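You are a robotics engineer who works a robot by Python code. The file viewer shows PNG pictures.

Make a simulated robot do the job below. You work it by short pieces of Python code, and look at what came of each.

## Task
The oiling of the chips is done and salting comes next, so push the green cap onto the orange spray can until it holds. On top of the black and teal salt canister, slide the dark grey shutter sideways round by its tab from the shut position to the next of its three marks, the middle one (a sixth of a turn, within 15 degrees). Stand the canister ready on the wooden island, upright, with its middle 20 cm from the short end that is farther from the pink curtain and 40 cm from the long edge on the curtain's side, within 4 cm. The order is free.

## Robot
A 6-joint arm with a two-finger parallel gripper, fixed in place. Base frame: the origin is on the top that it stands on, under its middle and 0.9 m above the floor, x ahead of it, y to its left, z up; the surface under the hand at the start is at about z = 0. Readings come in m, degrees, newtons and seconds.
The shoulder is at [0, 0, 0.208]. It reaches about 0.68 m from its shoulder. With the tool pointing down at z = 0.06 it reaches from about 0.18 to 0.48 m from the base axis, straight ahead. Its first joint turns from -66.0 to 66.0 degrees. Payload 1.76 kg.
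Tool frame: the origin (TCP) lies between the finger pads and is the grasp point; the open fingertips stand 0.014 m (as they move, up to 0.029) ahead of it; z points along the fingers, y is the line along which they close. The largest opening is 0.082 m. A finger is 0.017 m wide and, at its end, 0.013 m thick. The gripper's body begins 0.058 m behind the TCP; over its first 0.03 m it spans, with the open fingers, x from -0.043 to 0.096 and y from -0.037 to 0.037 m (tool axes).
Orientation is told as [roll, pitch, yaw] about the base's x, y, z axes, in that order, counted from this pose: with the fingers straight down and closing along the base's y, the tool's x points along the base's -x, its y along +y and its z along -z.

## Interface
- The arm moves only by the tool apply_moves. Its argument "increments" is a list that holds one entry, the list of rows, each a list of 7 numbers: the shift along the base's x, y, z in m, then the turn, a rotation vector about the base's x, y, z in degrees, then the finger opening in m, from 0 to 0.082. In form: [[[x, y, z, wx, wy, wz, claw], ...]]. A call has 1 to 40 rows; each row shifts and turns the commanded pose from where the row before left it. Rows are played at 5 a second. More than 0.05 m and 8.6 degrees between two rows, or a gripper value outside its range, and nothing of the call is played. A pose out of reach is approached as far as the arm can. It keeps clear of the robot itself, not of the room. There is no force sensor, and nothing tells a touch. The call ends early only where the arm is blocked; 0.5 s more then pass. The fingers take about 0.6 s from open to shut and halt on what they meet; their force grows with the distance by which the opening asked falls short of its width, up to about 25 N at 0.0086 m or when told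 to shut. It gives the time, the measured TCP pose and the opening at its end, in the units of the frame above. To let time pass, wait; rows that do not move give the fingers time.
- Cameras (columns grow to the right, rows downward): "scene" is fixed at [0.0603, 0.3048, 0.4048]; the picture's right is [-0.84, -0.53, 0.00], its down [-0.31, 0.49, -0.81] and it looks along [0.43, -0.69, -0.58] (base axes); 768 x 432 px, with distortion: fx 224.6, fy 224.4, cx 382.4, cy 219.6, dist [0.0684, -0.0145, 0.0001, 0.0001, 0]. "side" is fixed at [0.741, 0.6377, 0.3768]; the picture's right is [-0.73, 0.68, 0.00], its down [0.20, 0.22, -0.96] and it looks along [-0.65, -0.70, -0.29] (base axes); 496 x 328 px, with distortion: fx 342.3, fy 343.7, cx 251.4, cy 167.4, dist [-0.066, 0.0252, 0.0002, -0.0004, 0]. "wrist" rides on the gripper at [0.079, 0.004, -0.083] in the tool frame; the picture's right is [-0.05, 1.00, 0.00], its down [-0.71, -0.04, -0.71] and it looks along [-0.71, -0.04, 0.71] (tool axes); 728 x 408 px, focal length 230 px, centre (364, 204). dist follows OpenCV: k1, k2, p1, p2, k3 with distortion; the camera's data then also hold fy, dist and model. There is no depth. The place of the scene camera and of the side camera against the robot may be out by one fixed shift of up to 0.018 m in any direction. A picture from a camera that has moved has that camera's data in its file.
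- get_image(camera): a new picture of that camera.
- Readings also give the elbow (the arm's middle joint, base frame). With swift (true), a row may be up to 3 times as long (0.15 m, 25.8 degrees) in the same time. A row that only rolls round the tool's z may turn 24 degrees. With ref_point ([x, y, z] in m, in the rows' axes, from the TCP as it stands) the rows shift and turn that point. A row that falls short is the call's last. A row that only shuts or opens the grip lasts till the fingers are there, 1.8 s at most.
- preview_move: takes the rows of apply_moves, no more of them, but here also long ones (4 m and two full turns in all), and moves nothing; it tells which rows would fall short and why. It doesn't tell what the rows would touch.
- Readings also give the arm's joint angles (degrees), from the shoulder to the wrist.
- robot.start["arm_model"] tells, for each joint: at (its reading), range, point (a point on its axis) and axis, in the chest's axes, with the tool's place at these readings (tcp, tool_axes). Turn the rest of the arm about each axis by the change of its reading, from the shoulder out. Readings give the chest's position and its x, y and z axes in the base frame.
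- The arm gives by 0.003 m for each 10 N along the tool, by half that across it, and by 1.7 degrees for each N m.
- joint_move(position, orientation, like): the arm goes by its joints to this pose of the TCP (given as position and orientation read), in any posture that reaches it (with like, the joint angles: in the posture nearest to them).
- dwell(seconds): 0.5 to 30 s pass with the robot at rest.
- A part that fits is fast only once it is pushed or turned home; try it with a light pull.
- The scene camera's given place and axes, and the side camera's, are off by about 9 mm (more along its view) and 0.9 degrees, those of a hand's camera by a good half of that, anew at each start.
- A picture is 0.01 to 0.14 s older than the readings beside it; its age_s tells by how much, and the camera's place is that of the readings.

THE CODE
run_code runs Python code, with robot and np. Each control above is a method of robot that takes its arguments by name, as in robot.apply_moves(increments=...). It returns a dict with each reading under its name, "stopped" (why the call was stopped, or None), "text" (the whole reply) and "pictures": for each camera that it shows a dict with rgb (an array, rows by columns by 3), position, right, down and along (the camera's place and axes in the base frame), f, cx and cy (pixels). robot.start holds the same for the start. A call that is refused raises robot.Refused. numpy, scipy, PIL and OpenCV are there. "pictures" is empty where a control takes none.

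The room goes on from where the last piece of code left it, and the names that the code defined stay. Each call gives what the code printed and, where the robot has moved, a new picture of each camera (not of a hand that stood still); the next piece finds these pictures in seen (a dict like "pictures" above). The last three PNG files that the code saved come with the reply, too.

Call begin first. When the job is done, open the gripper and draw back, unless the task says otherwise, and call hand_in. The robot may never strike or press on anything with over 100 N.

Request:
begin()

```text
The code runs in /workdir/runs/start0.
t: 0.0
position: [0.1507, -0.1904, 0.343]
orientation: [0.0, -0.1, 0.0]
width: 0.0816
joint angles: [51.5, -3.1, 0.0, 75.8, 0.1, 107.3, -51.6]
elbow: [0.0088, -0.0054, 0.4408]
chest position: [0.0001, 0.0001, 0.2069]
chest axes: [[1.0, 0.0, 0.0], [0.0, 1.0, 0.0], [0.0, 0.0, 1.0]]
at 0 s; pictures: scene, wrist, side
```

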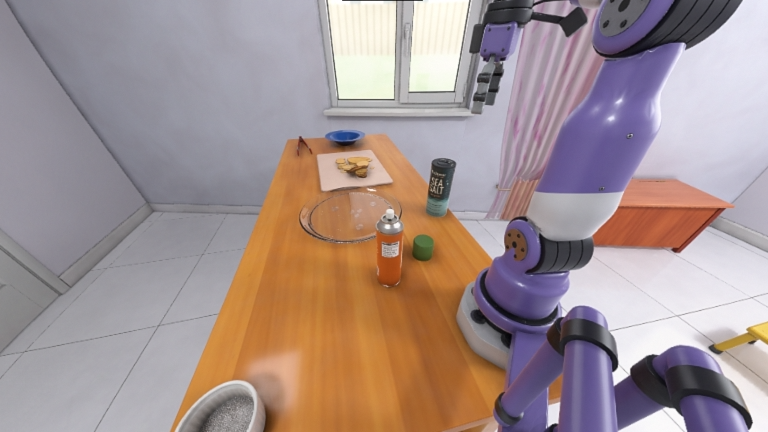

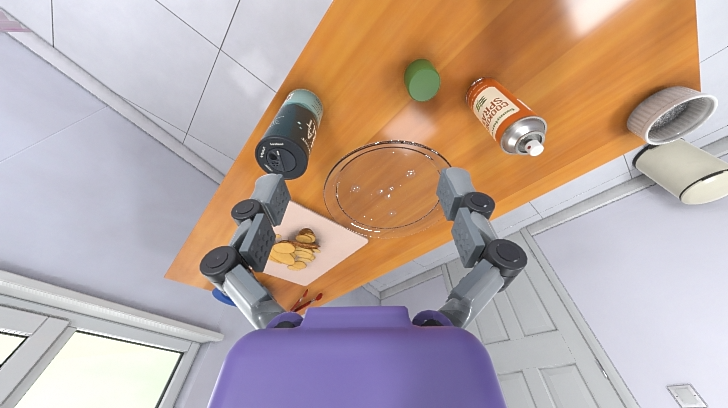

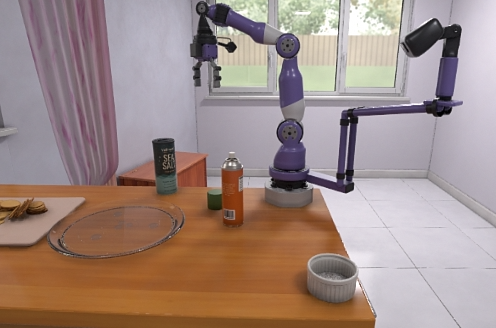

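```python
import numpy as np, cv2
from PIL import Image
s=robot.start
for k,v in s.items():
    if k!='pictures': print(k, v)
for c,p in s['pictures'].items():
    print(c, {k:(v if k!='rgb' else v.shape) for k,v in p.items()})
def save(name,rgb,crop=None,scale=2):
    im=Image.fromarray(rgb)
    if crop: im=im.crop(crop)
    im=im.resize((int(im.width*scale),int(im.height*scale)),Image.LANCZOS)
    im.save(name)
P0=s['pictures']
save('a.png',P0['scene']['rgb'],scale=2)
save('b.png',P0['wrist']['rgb'],scale=2)
save('c.png',P0['side']['rgb'],scale=3)
```

```text
stopped None
text t: 0.0
position: [0.1507, -0.1904, 0.343]
orientation: [0.0, -0.1, 0.0]
width: 0.0816
joint angles: [51.5, -3.1, 0.0, 75.8, 0.1, 107.3, -51.6]
elbow: [0.0088, -0.0054, 0.4408]
chest position: [0.0001, 0.0001, 0.2069]
chest axes: [[1.0, 0.0, 0.0], [0.0, 1.0, 0.0], [0.0, 0.0, 1.0]]
t 0.0
position [0.1507, -0.1904, 0.343]
orientation [0.0, -0.1, 0.0]
width 0.0816
joint angles [51.5, -3.1, 0.0, 75.8, 0.1, 107.3, -51.6]
elbow [0.0088, -0.0054, 0.4408]
chest position [0.0001, 0.0001, 0.2069]
chest axes [[1.0, 0.0, 0.0], [0.0, 1.0, 0.0], [0.0, 0.0, 1.0]]
arm_model {'at': [51.53, -3.15, 0.0, 75.8, 0.08, 107.34, -51.62], 'range': [[-64.0, 64.0], [-84.0, 118.0], [0.0, 0.0], [2.0, 147.0], [-84.0, 84.0], [-115.0, 115.0], [-172.0, 172.0]], 'point': [[0.0, 0.0, -0.108], [0.0, 0.0, 0.0], [-0.0024, 0.003, 0.069], [0.0075, -0.0095, 0.2314], [0.1205, -0.1517, 0.3141], [0.1511, -0.1903, 0.3295], [0.1511, -0.1903, 0.2685]], 'axis': [[0.0, 0.0, -1.0], [0.783, 0.622, 0.0], [0.0, 0.0, 0.0], [0.783, 0.622, 0.0], [0.1854, -0.2334, -0.9545], [0.7838, 0.621, 0.0004], [0.0004, 0.0002, -1.0]], 'slides': [False, False, False, False, False, False, False], 'tcp': [0.1512, -0.1902, 0.1351], 'tool_axes': [[-1.0, -0.0002, -0.0004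], [-0.0002, 1.0, 0.0002], [0.0004, 0.0002, -1.0]]}
scene {'position': array([0.0603, 0.3048, 0.4048]), 'right': array([-0.8449, -0.5349,  0.    ]), 'down': array([-0.312 ,  0.4929, -0.8122]), 'along': array([ 0.4345, -0.6862, -0.5834]), 'f': 224.6, 'cx': 382.4, 'cy': 219.6, 'fy': 224.4, 'dist': array([ 0.0684, -0.0145,  0.0001,  0.0001,  0.    ]), 'model': 'radial', 'age_s': 0.025, 'rgb': (432, 768, 3)}
wrist {'position': array([ 0.0713, -0.187 ,  0.4261]), 'right': array([5.290e-02, 9.986e-01, 2.000e-04]), 'down': array([ 0.7048, -0.0375,  0.7084]), 'along': array([ 0.7074, -0.0373, -0.7058]), 'f': 230.2, 'cx': 364.0, 'cy': 204.0, 'age_s': 0.041, 'rgb': (408, 728, 3)}
side {'position': array([0.741 , 0.6377, 0.3768]), 'right': array([-0.7331,  0.6801,  0.    ]), 'down': array([ 0.2001,  0.2157, -0.9557]), 'along': array([-0.65  , -0.7007, -0.2942]), 'f': 342.3, 'cx': 251.4, 'cy': 167.4, 'fy': 343.7, 'dist': array([-0.066 ,  0.0252,  0.0002, -0.0004,  0.    ]), 'model': 'radial', 'age_s': 0.107, 'rgb': (328, 496, 3)}
at 0 s; pictures: a.png, b.png, c.png
```

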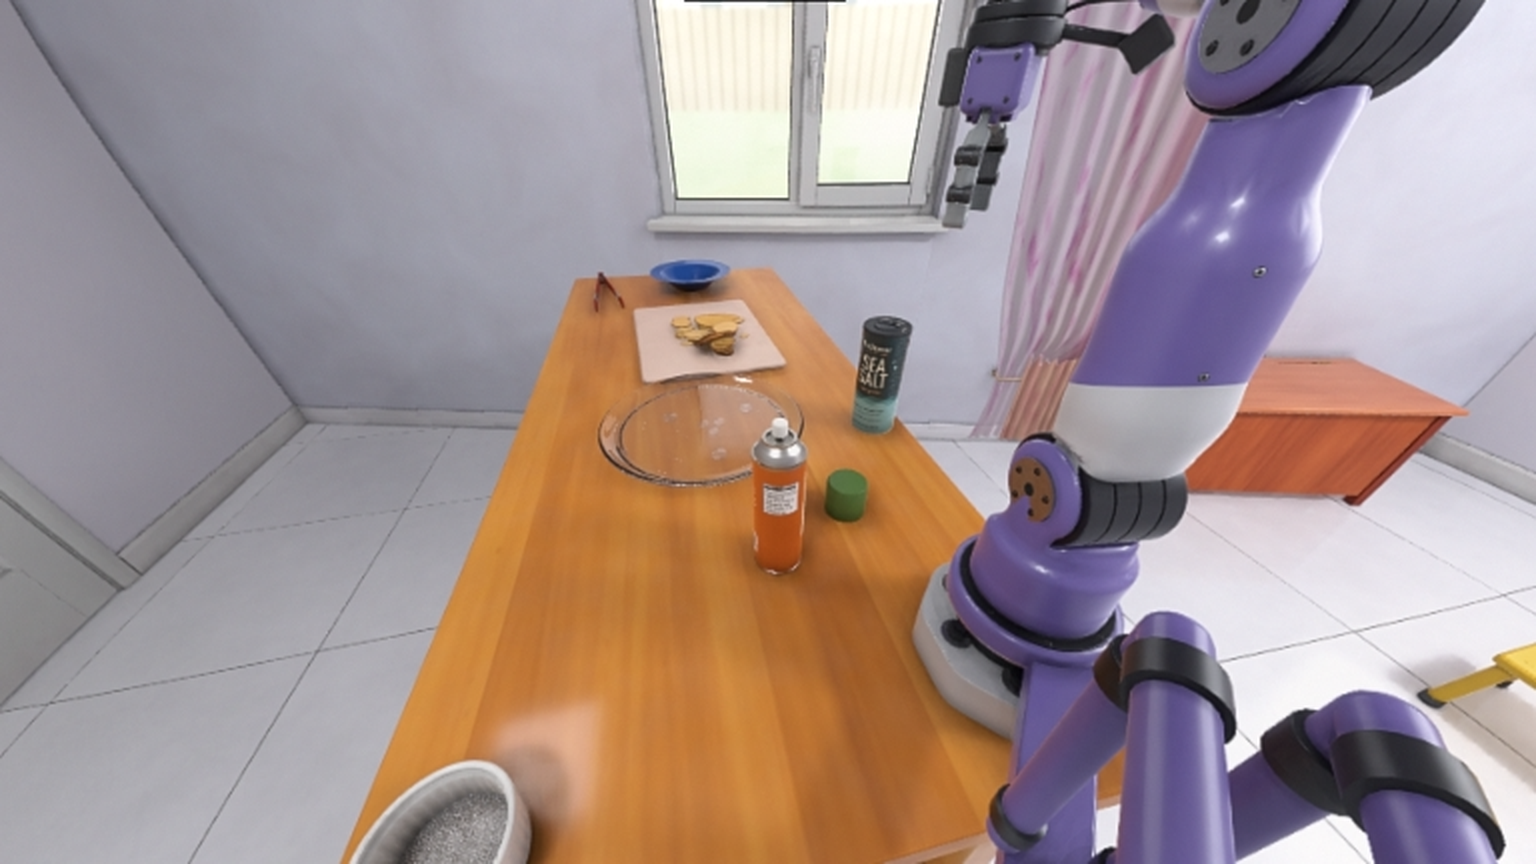

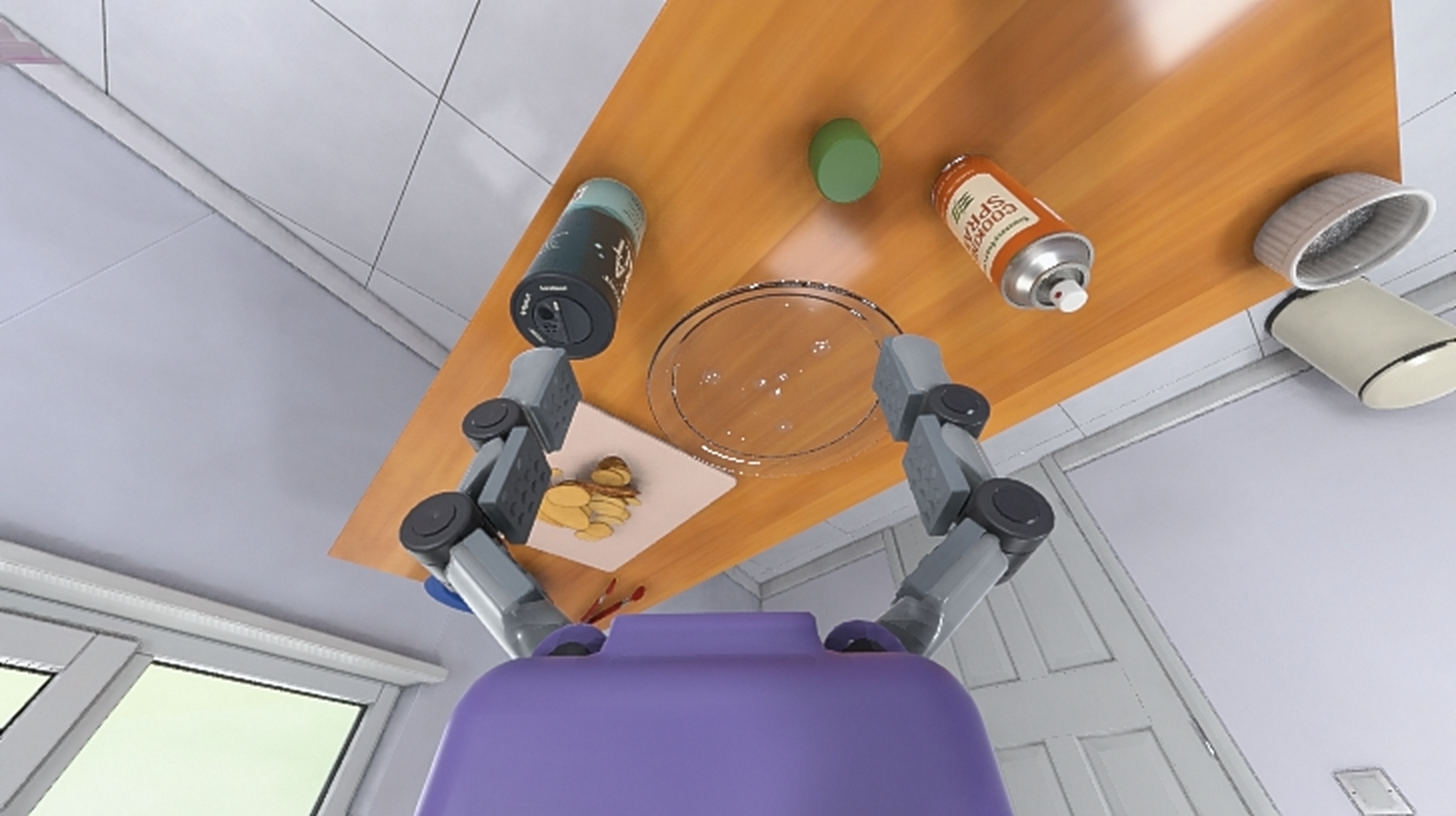

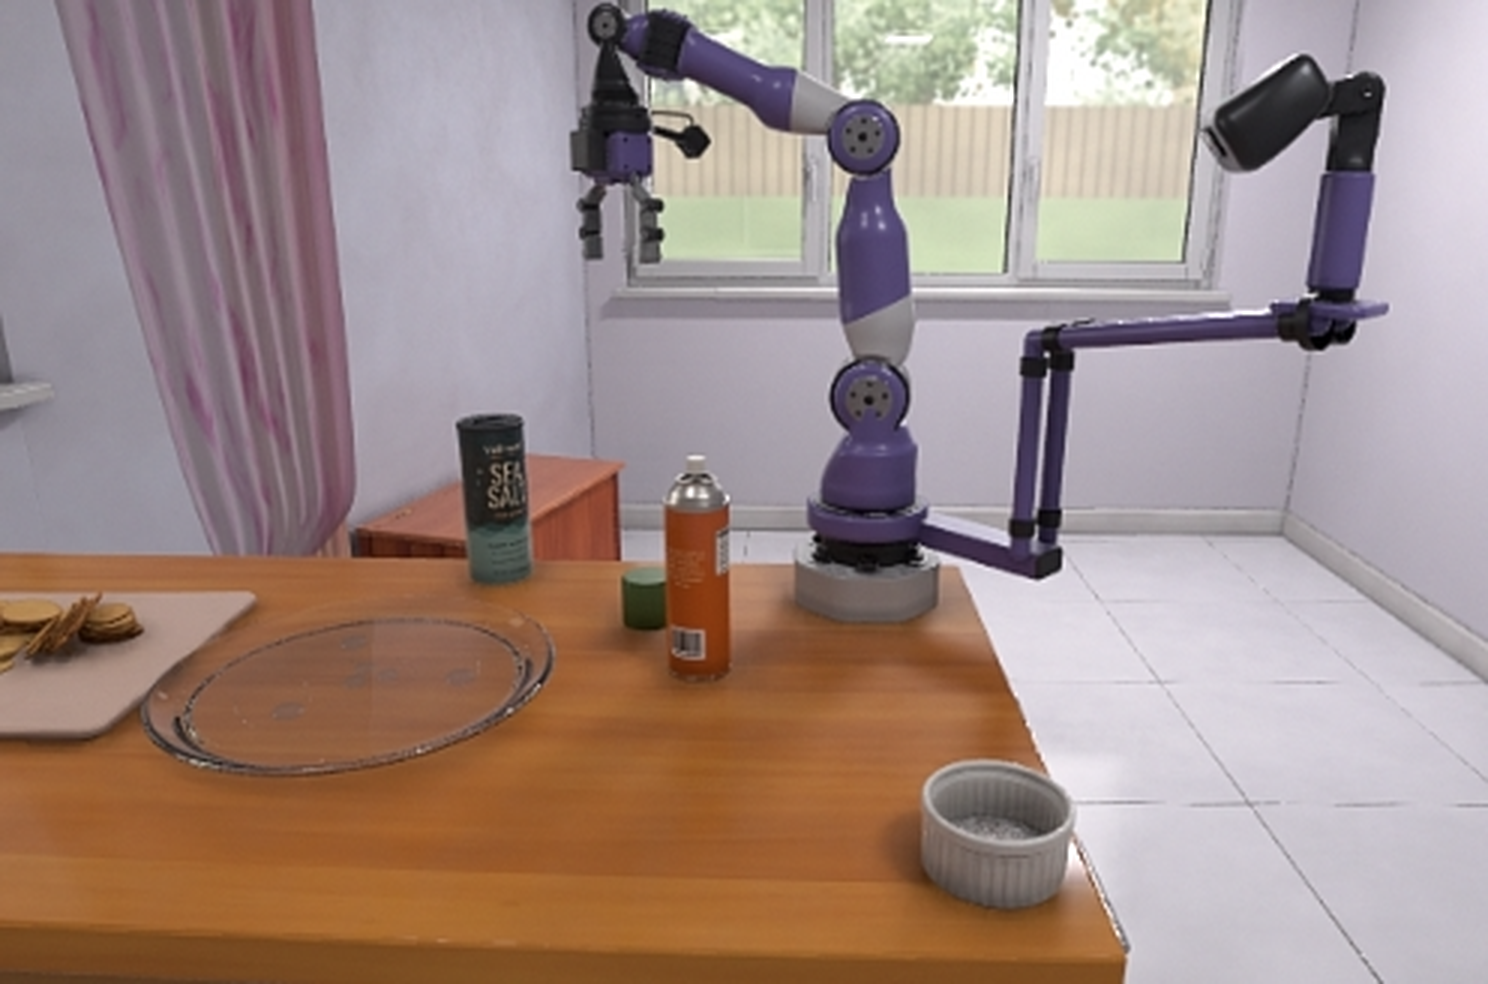

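```python
from scipy.spatial.transform import Rotation as Rot
np.set_printoptions(precision=4,suppress=True)
def Kd(p):
    K=np.array([[p['f'],0,p['cx']],[0,p.get('fy',p['f']),p['cy']],[0,0,1.]])
    d=np.array(p.get('dist',np.zeros(5)),float)
    return K,d
def camR(p): return np.array([p['right'],p['down'],p['along']],float)
def ray(p,u,v):
    K,d=Kd(p)
    n=cv2.undistortPointsIter(np.array([[[u,v]]],float),K,d,None,None,(3,100,1e-10))[0,0]
    r=camR(p).T@np.array([n[0],n[1],1.]); return np.array(p['position'],float), r/np.linalg.norm(r)
def onz(p,u,v,z=0):
    o,r=ray(p,u,v); return o+r*(z-o[2])/r[2]
def proj(p,X):
    K,d=Kd(p); X=np.atleast_2d(np.array(X,float))
    c=(X-np.array(p['position']))@camR(p).T
    return cv2.projectPoints(c,np.zeros(3),np.zeros(3),K,d)[0][:,0]
def tri(obs):
    A=np.zeros((3,3));b=np.zeros(3);rs=[]
    for p,u,v in obs:
        o,r=ray(p,u,v);M=np.eye(3)-np.outer(r,r);A+=M;b+=M@o;rs.append((o,M))
    X=np.linalg.solve(A,b)
    return X,[round(float(np.linalg.norm(M@(X-o))),4) for o,M in rs]
sc,wr,sd=P0['scene'],P0['wrist'],P0['side']
print('scene far corners',onz(sc,575/2,279/2),onz(sc,772/2,268/2))
print('scene left edge',[onz(sc,u/2,v/2) for u,v in [(345,860),(460,575),(530,400)]])
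print('scene right edge',[onz(sc,u/2,v/2) for u,v in [(980,517),(900,420),(830,335)]])
print('scene near edge',[onz(sc,u/2,v/2) for u,v in [(890,862),(985,832),(1110,800)]])
print('wrist curtain edge',[onz(wr,u/2,v/2) for u,v in [(667,0),(550,188),(440,368),(329,555)]])
print('wrist short edge',[onz(wr,u/2,v/2) for u,v in [(1391,0),(1401,170)]])
print('wrist other edge',[onz(wr,u/2,v/2) for u,v in [(1280,296),(990,435),(720,572)]])
print('side',[onz(sd,u/3,v/3) for u,v in [(960,567),(1125,955),(0,553),(600,562),(0,925)]])
print('can top',tri([(sc,780/2,424/2),(wr,1071/2,297/2),(sd,696/3,458/3)]))
print('cap top',tri([(sc,847/2,482/2),(wr,846/2,168/2),(sd,646/3,577/3)]))
print('salt top',tri([(sc,888/2,326/2),(wr,562/2,316/2),(sd,490/3,421/3)]))
```

```text
scene far corners [ 1.2718 -0.5583  0.    ] [ 0.8495 -0.9851  0.    ]
scene left edge [array([0.3414, 0.3712, 0.    ]), array([ 0.5031,  0.2113, -0.    ]), array([ 0.766 , -0.0528,  0.    ])]
scene right edge [array([ 0.0508, -0.1742,  0.    ]), array([ 0.2041, -0.3348,  0.    ]), array([ 0.4536, -0.5926,  0.    ])]
scene near edge [array([0.0387, 0.1859, 0.    ]), array([-0.0102,  0.1361,  0.    ]), array([-0.08  ,  0.0687,  0.    ])]
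wrist curtain edge [array([ 0.0955, -0.2306,  0.    ]), array([ 0.2142, -0.3524,  0.    ]), array([ 0.4117, -0.5527, -0.    ]), array([ 0.8587, -0.9993,  0.    ])]
wrist short edge [array([0.1221, 0.2713, 0.    ]), array([0.2384, 0.3862, 0.    ])]
wrist other edge [array([0.3622, 0.3804, 0.    ]), array([0.571 , 0.1523, 0.    ]), array([ 0.9711, -0.2509,  0.    ])]
side [array([-0.0933,  0.0526,  0.    ]), array([0.3077, 0.4532, 0.    ]), array([ 0.6469, -0.6866,  0.    ]), array([ 0.172, -0.214,  0.   ]), array([0.737 , 0.0314, 0.    ])]
can top (array([0.2319, 0.0154, 0.1743]), [0.0062, 0.0044, 0.0078])
cap top (array([ 0.2002, -0.1009,  0.0304]), [0.008, 0.0019, 0.0077])
salt top (array([ 0.242 , -0.3088,  0.1543]), [0.0056, 0.0046, 0.0097])
at 0 s; pictures: none, as the robot has not moved
```

```python
R0=np.diag([-1.,1,-1])
def Rm(rpy): return Rot.from_euler('xyz',rpy,degrees=True).as_matrix()@R0
def rpy_of(R): return Rot.from_matrix(R@R0.T).as_euler('xyz',degrees=True)
cur={'p':np.array(s['position']),'R':Rm([0,0,0]),'w':0.082}
last=s
LOG=[]
def rows_to(p,R,w,step=0.03,astep=7,frm=None):
    f=frm or cur
    dp=np.array(p)-f['p']; rv=Rot.from_matrix(R@f['R'].T).as_rotvec(degrees=True)
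    n=int(max(1,np.ceil(np.linalg.norm(dp)/step-1e-9),np.ceil(np.linalg.norm(rv)/astep-1e-9)))
    return [[*(dp/n),*(rv/n),w] for i in range(n)]
def play(rows,verbose=True):
    global last
    for i in range(0,len(rows),40):
        ch=[[float(x) for x in r] for r in rows[i:i+40]]
        r=robot.apply_moves(increments=[ch]); last=r
        for q in ch:
            cur['p']=cur['p']+np.array(q[:3]); cur['R']=Rot.from_rotvec(q[3:6],degrees=True).as_matrix()@cur['R']; cur['w']=q[6]
        if r['stopped']:
            print('STOPPED',r['stopped'],r['text']); break
    if verbose: print('t',r['t'],'pos',r['position'],'ori',r['orientation'],'w',r['width'],'err',np.array(r['position'])-cur['p'],'J',r['joint angles'])
    return r
def go(p=None,rpy=None,w=None,R=None,step=0.03,astep=7,verbose=True):
    p=cur['p'] if p is None else np.array(p,float)
    if R is None: R=cur['R'] if rpy is None else Rm(rpy)
    w=cur['w'] if w is None else w
    return play(rows_to(p,R,w,step,astep),verbose)
def pv(p,rpy=None,R=None,w=None):
    if R is None: R=cur['R'] if rpy is None else Rm(rpy)
    rows=rows_to(p,R,cur['w'] if w is None else w,0.05,8.5)
    print(robot.preview_move(increments=[[[float(x) for x in r] for r in rows]])['text'])
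def snap(cam='wrist'):
    r=robot.get_image(camera=cam); p=r['pictures'][cam]
    p=dict(p); p['tp']=np.array(r.get('position',last['position'])); p['tR']=Rm(r.get('orientation',last['orientation'])); p['cam']=cam
    LOG.append(p); return p
pv([0.235,-0.30,0.23],[0,0,-52])
r=go([0.235,-0.30,0.23],[0,0,-52])
print(r.keys())
w1=snap()
print({k:v for k,v in w1.items() if k!='rgb'})
save('a.png',w1['rgb'],(244,20,484,220),5)
```

```text
every row is in reach
t 2.1 pos [0.2349, -0.2995, 0.2304] ori [-0.1, -0.2, -52.1] w 0.0816 err [-0.0001  0.0005  0.0004] J [51.1, 28.3, 0.0, 61.5, 6.0, 90.1, -5.0]
dict_keys(['stopped', 'text', 't', 'position', 'orientation', 'width', 'joint angles', 'elbow', "joints allow a turn about the tool's z of", 'chest position', 'chest axes', 'pictures'])
{'position': array([ 0.1903, -0.2344,  0.3122]), 'right': array([0.8201, 0.5722, 0.    ]), 'down': array([ 0.4045, -0.5797,  0.7074]), 'along': array([ 0.4048, -0.5801, -0.7069]), 'f': 230.2, 'cx': 364.0, 'cy': 204.0, 'age_s': 0.031, 'tp': array([ 0.2349, -0.2995,  0.2304]), 'tR': array([[-0.6143,  0.7891,  0.0008],
       [ 0.7891,  0.6143, -0.0038],
       [-0.0035, -0.0017, -1.    ]]), 'cam': 'wrist'}
at 2 s; pictures: scene, wrist, side, a.png
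```

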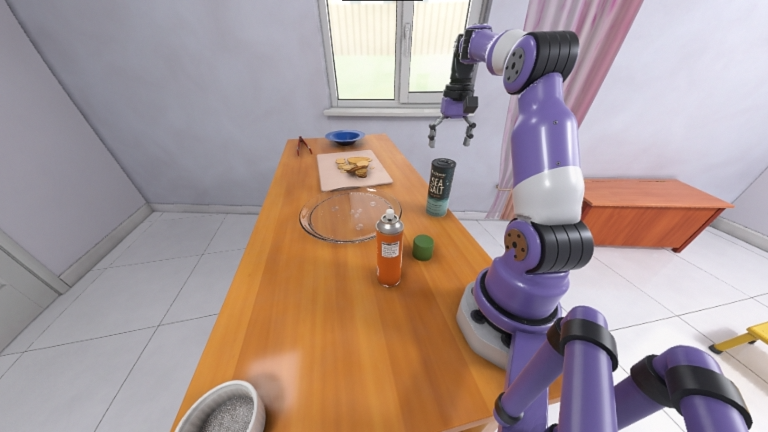

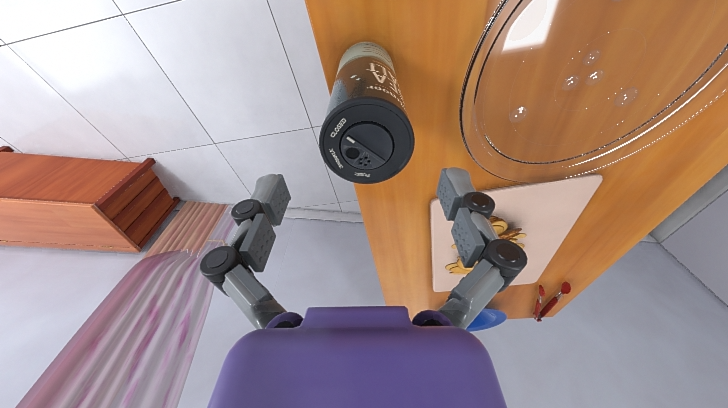

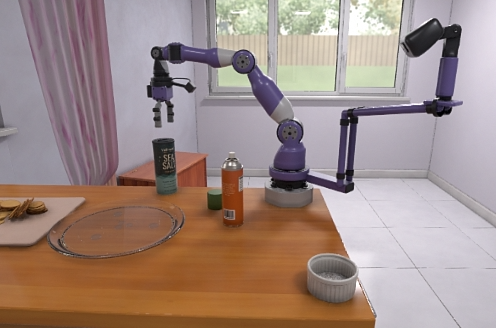

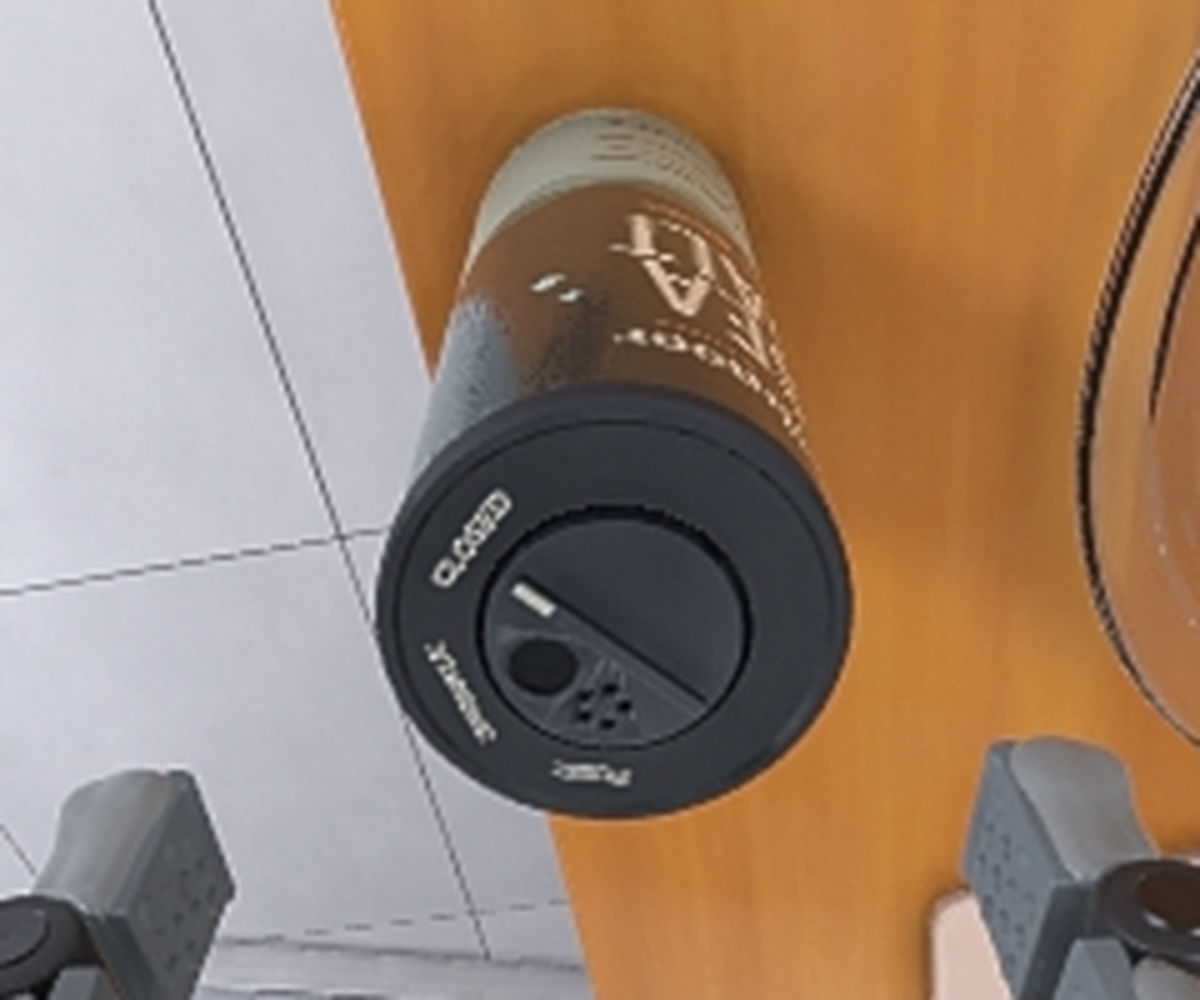

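```python
V={}
V['s0']=w1
go([0.243,-0.312,0.20],[0,0,-52]); V['s1']=snap()
go([0.243,-0.312,0.20],[0,0,-100]); V['s2']=snap()
go([0.243,-0.312,0.20],[0,0,-145]); V['s3']=snap()
for n,k in zip('abc',['s1','s2','s3']): save(n+'.png',V[k]['rgb'],(274,70,454,230),6)
```

```text
t 3.0 pos [0.245, -0.3115, 0.1984] ori [0.0, 0.0, -51.8] w 0.0816 err [ 0.002   0.0005 -0.0016] J [51.8, 32.5, 0.0, 62.1, 0.2, 85.3, -0.1]
t 4.7 pos [0.2438, -0.3113, 0.199] ori [-0.1, -0.2, -100.0] w 0.0816 err [ 0.0008  0.0007 -0.001 ] J [51.4, 32.3, 0.0, 62.4, 2.6, 85.4, 46.0]
t 6.4 pos [0.2433, -0.3114, 0.1997] ori [-0.2, -0.3, -145.0] w 0.0816 err [ 0.0003  0.0006 -0.0003] J [51.5, 32.5, 0.0, 61.9, 3.4, 85.8, 90.0]
at 6 s; pictures: scene, wrist, side, a.png, b.png, c.png
```

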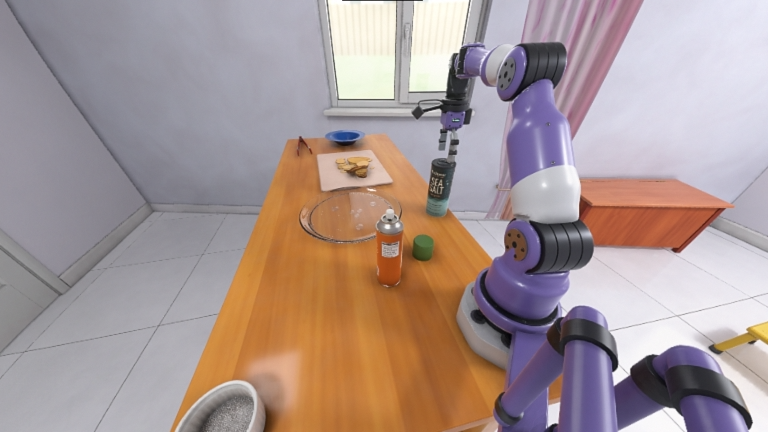

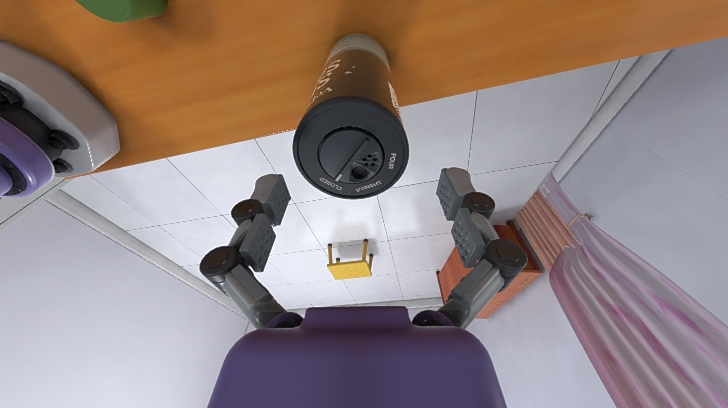

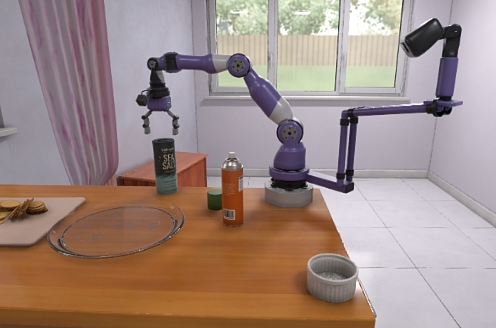

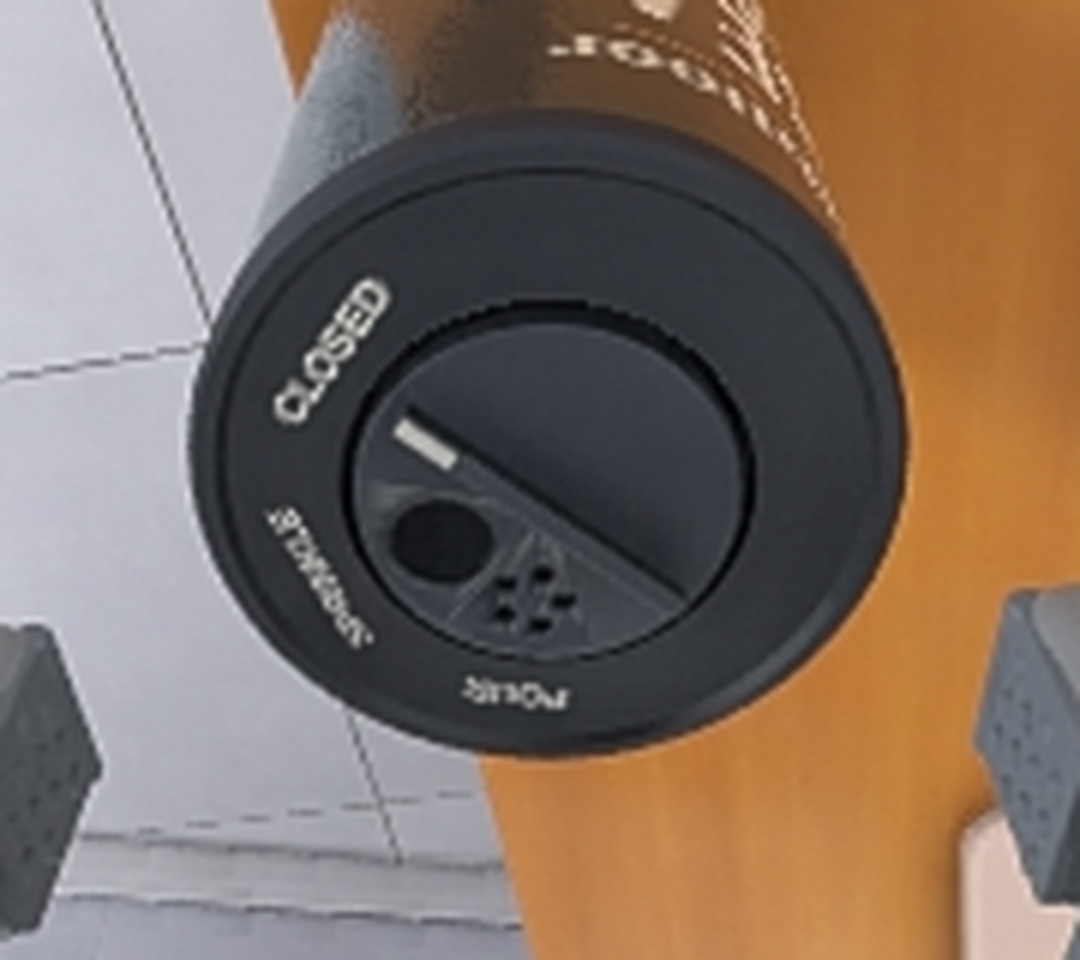

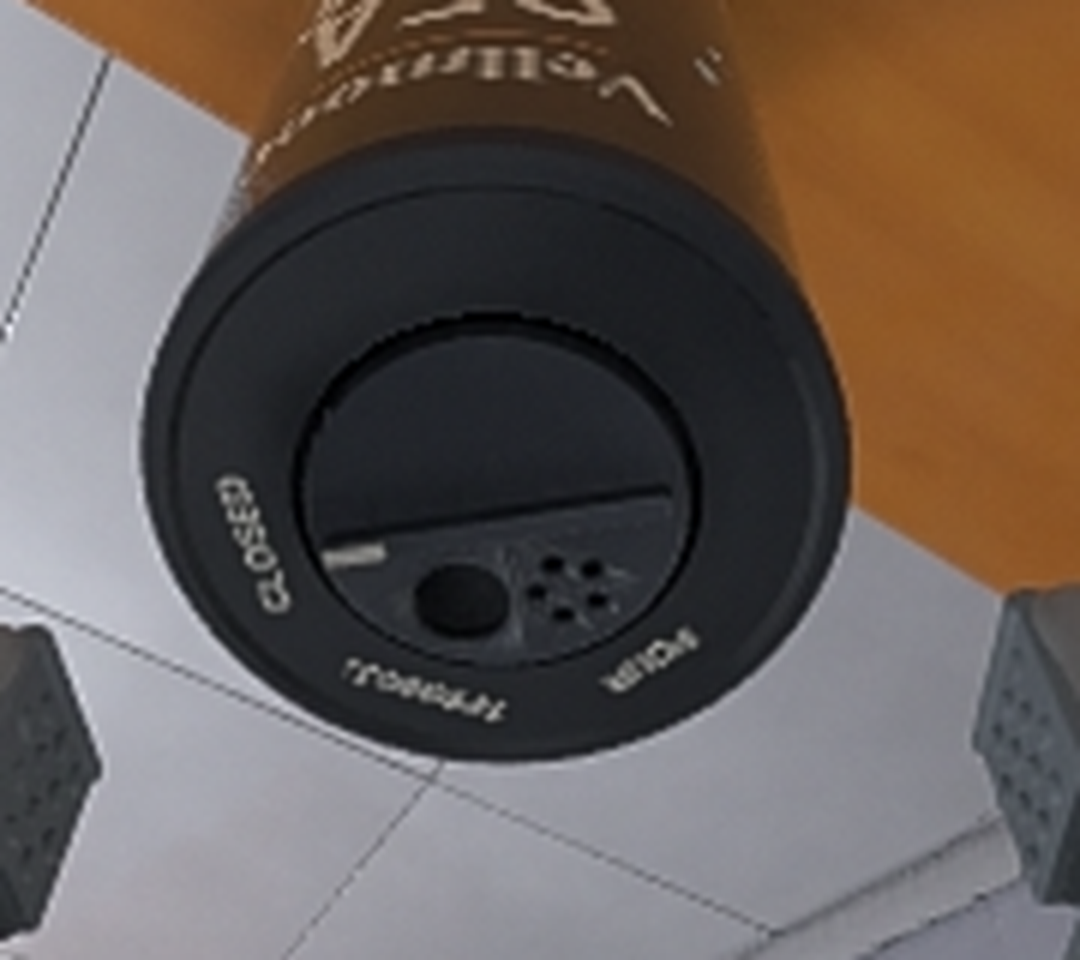

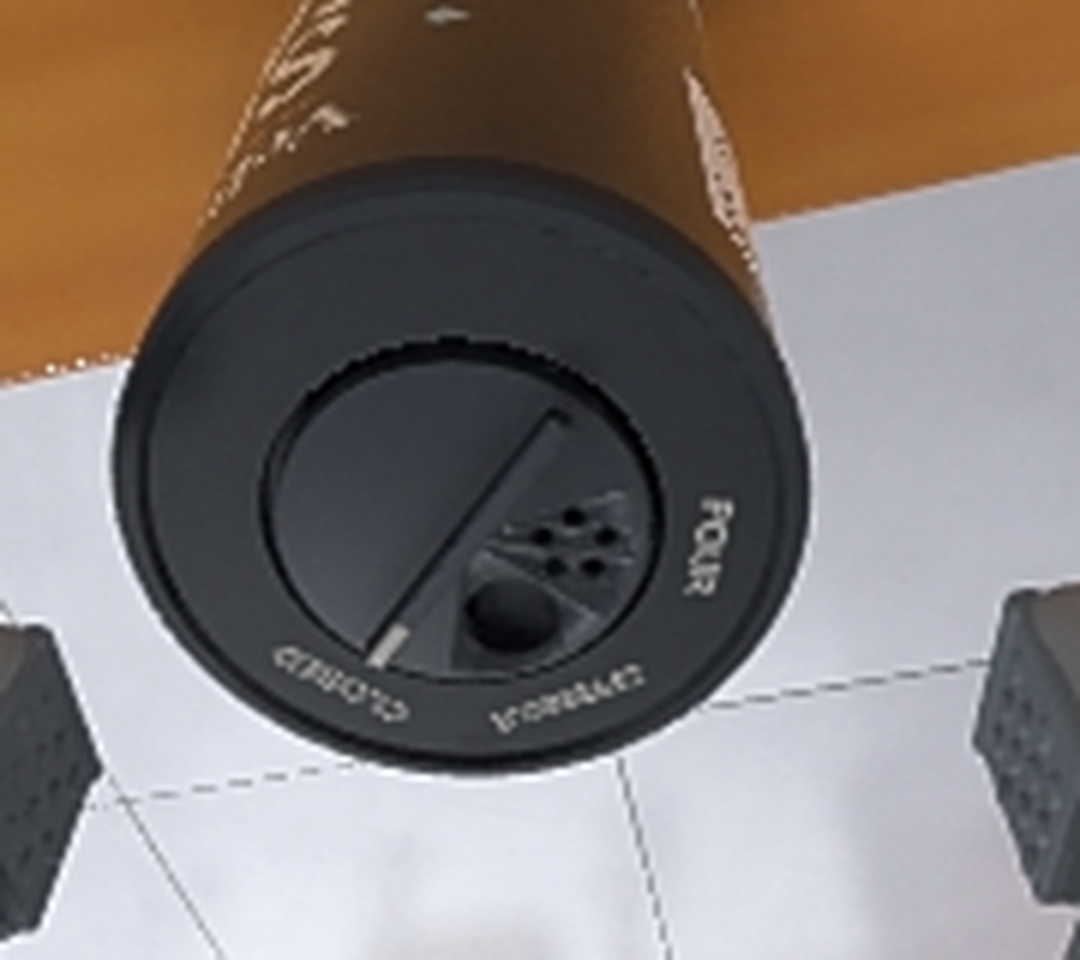

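```python
go([0.243,-0.312,0.20],[0,0,-5]); V['s4']=snap()
go([0.243,-0.312,0.20],[0,0,40]); V['s5']=snap()
go([0.243,-0.312,0.20],[0,0,85]); V['s6']=snap()
for n,k in zip('abc',['s4','s5','s6']): save(n+'.png',V[k]['rgb'],(274,70,454,230),6)
```

```text
t 10.8 pos [0.2438, -0.3113, 0.2001] ori [0.1, -0.2, -4.8] w 0.0816 err [0.0008 0.0007 0.0001] J [52.5, 32.3, 0.0, 62.0, -3.2, 85.6, -44.5]
t 12.5 pos [0.2423, -0.3102, 0.1998] ori [-0.2, -0.2, 40.3] w 0.0816 err [-0.0007  0.0018 -0.0002] J [52.6, 31.8, 0.0, 63.1, -3.3, 84.9, -89.6]
t 14.5 pos [0.2424, -0.3106, 0.2014] ori [-0.1, -0.4, 85.0] w 0.0816 err [-0.0006  0.0014  0.0014] J [52.8, 32.6, 0.0, 61.5, -4.5, 86.2, -133.3]
at 14 s; pictures: scene, wrist, side, a.png, b.png, c.png
```

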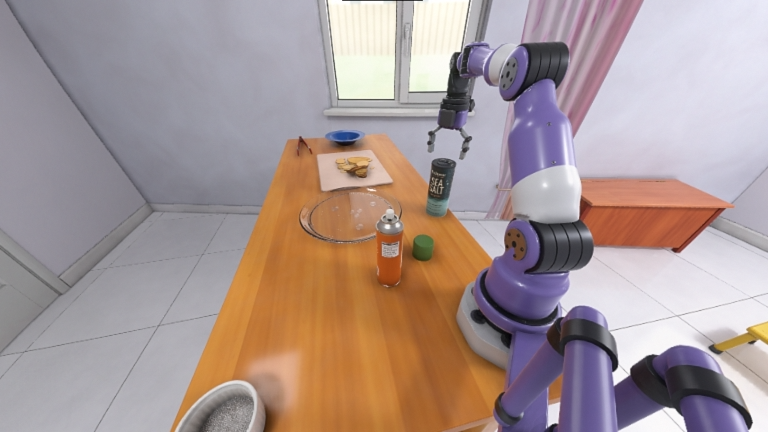

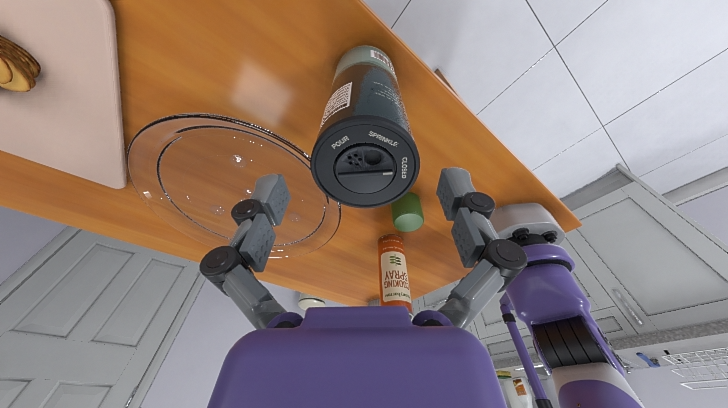

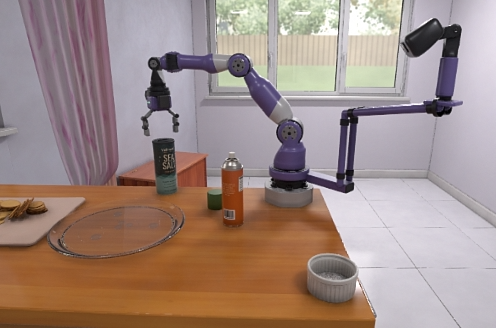

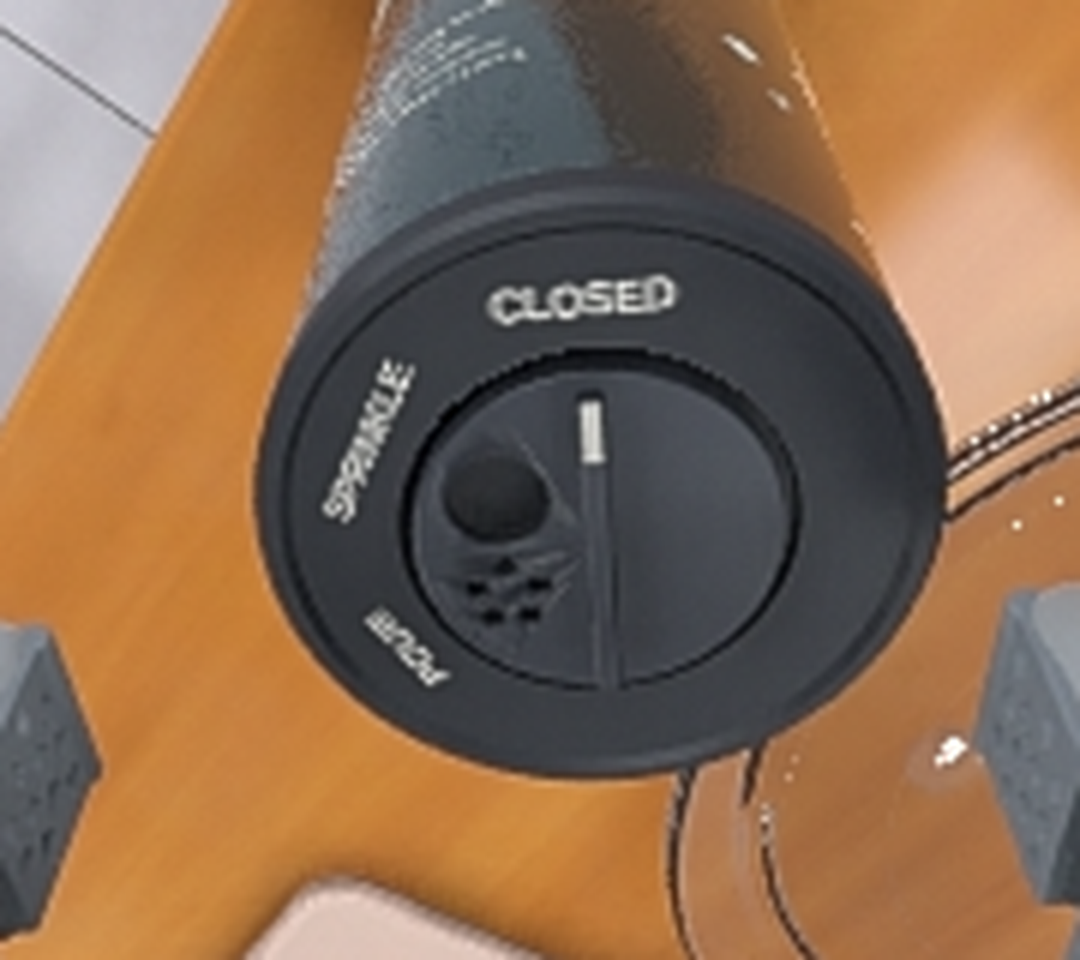

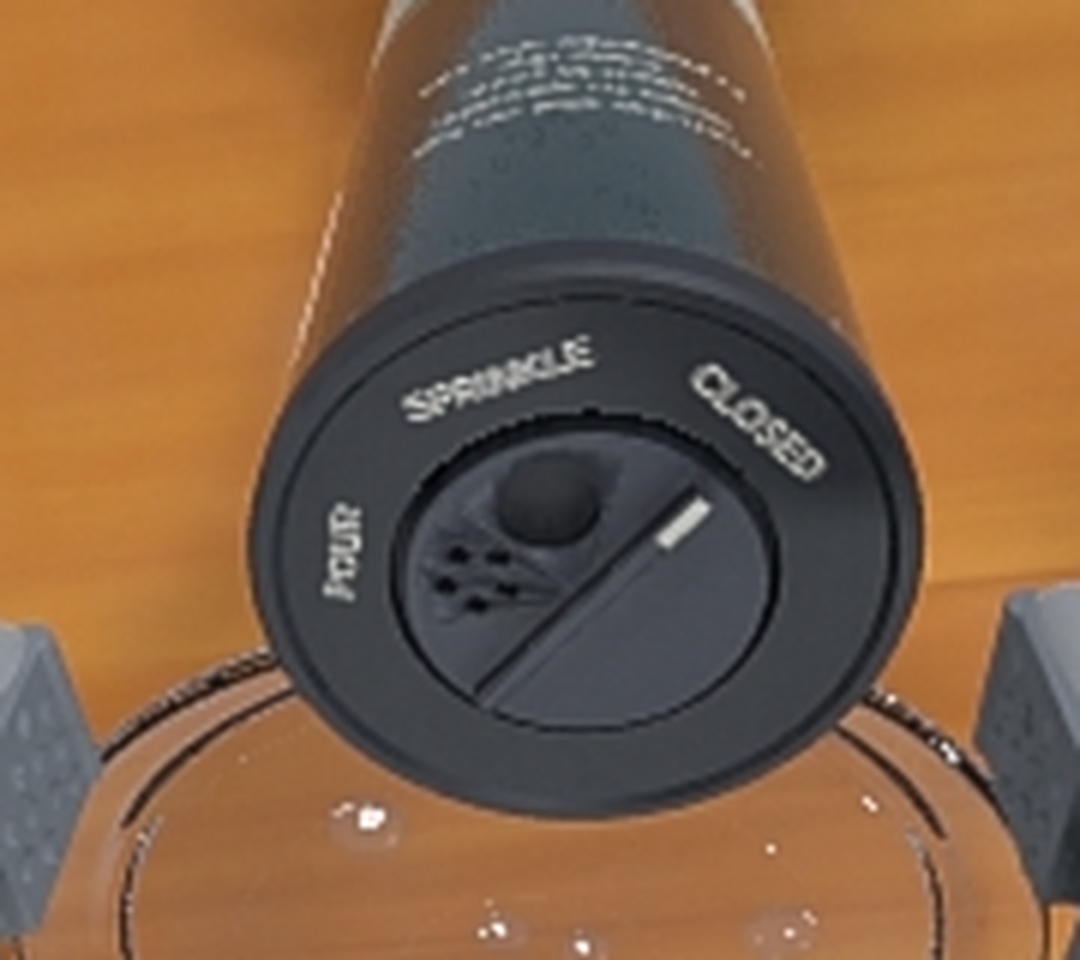

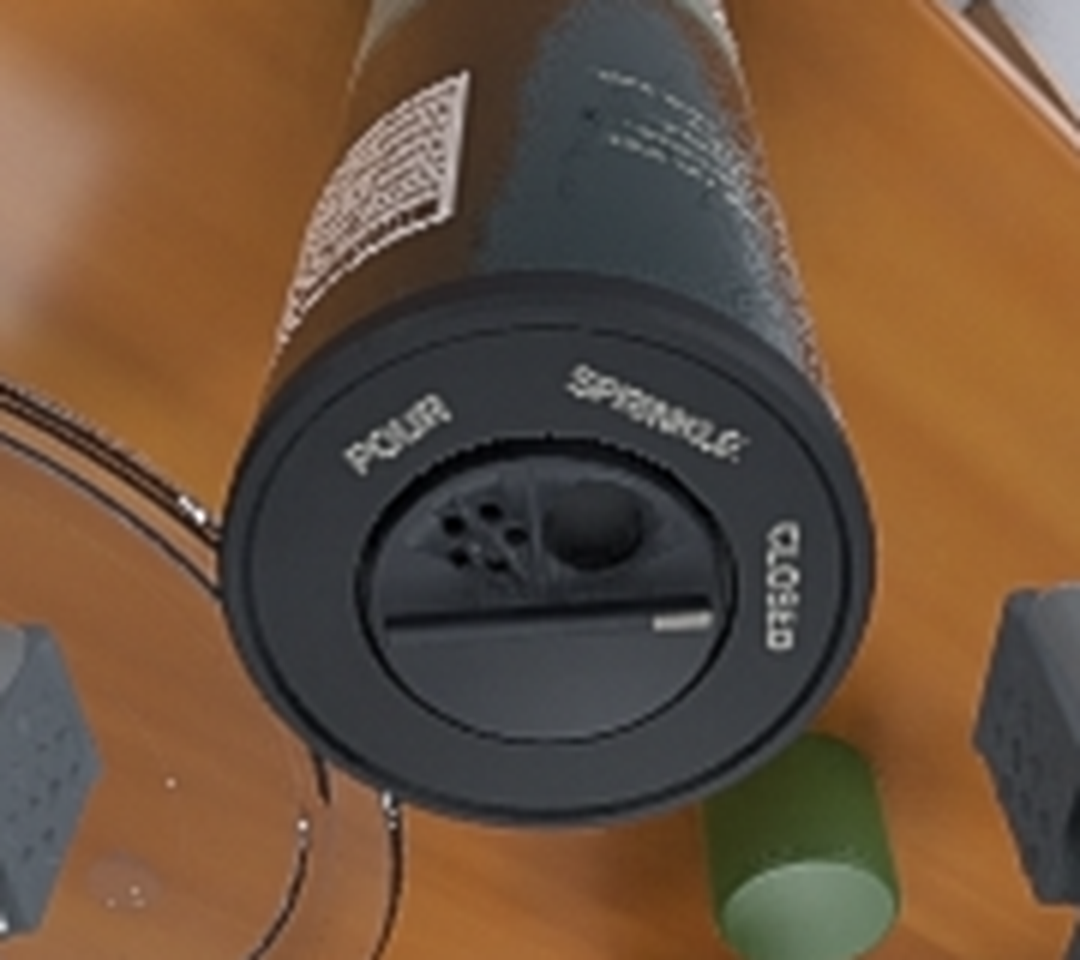

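```python
import time
go([0.243,-0.312,0.225],[0,0,85])
def tilt(yaw,az,ang):
    # tool z leaned by ang towards azimuth az
    ax=np.array([np.sin(np.radians(az)),-np.cos(np.radians(az)),0])
    return Rot.from_rotvec(ax*ang,degrees=True).as_matrix()@Rm([0,0,yaw])
R=tilt(100,-52,40); print(R[:,2])
pv([0.225,-0.29,0.215],R=R)
go([0.225,-0.29,0.215],R=R); V['s7']=snap()
R=tilt(30,-52,35)
pv([0.235,-0.30,0.215],R=R)
go([0.235,-0.30,0.215],R=R); V['s8']=snap()
R=tilt(-52,-52,25)
pv([0.235,-0.30,0.205],R=R)
go([0.235,-0.30,0.205],R=R); V['s9']=snap()
for n,k in zip('abc',['s7','s8','s9']):
    c=proj(V[k],[0.243,-0.312,0.157])[0].astype(int); V[k]['crop']=(c[0]-90,c[1]-80,c[0]+90,c[1]+80); print(V[k]['crop'])
    save(n+'.png',V[k]['rgb'],V[k]['crop'],6)
```

```text
t 15.1 pos [0.2415, -0.3108, 0.227] ori [0.2, 0.0, 85.0] w 0.0816 err [-0.0015  0.0012  0.002 ] J [52.2, 32.7, 0.0, 55.5, -1.6, 92.0, -135.7]
[ 0.3957 -0.5065 -0.766 ]
every row is in reach
t 17.0 pos [0.2246, -0.2894, 0.2166] ori [-21.5, 34.3, 93.1] w 0.0816 err [-0.0004  0.0006  0.0016] J [52.4, -5.5, 0.0, 118.3, -0.3, 27.4, -152.0]
every row is in reach
t 19.5 pos [0.2342, -0.2985, 0.2159] ori [-34.5, -4.7, 31.7] w 0.0816 err [-0.0008  0.0015  0.0009] J [51.9, 0.3, 0.0, 109.8, -0.1, 35.1, -82.0]
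every row is in reach
t 22.3 pos [0.2341, -0.2996, 0.2063] ori [0.0, -25.3, -52.1] w 0.0816 err [-0.0009  0.0004  0.0013] J [51.9, 6.8, 0.0, 100.9, 0.2, 47.0, 0.1]
(np.int64(284), np.int64(73), np.int64(464), np.int64(233))
(np.int64(304), np.int64(53), np.int64(484), np.int64(213))
(np.int64(272), np.int64(56), np.int64(452), np.int64(216))
at 22 s; pictures: scene, wrist, side, a.png, b.png, c.png
```

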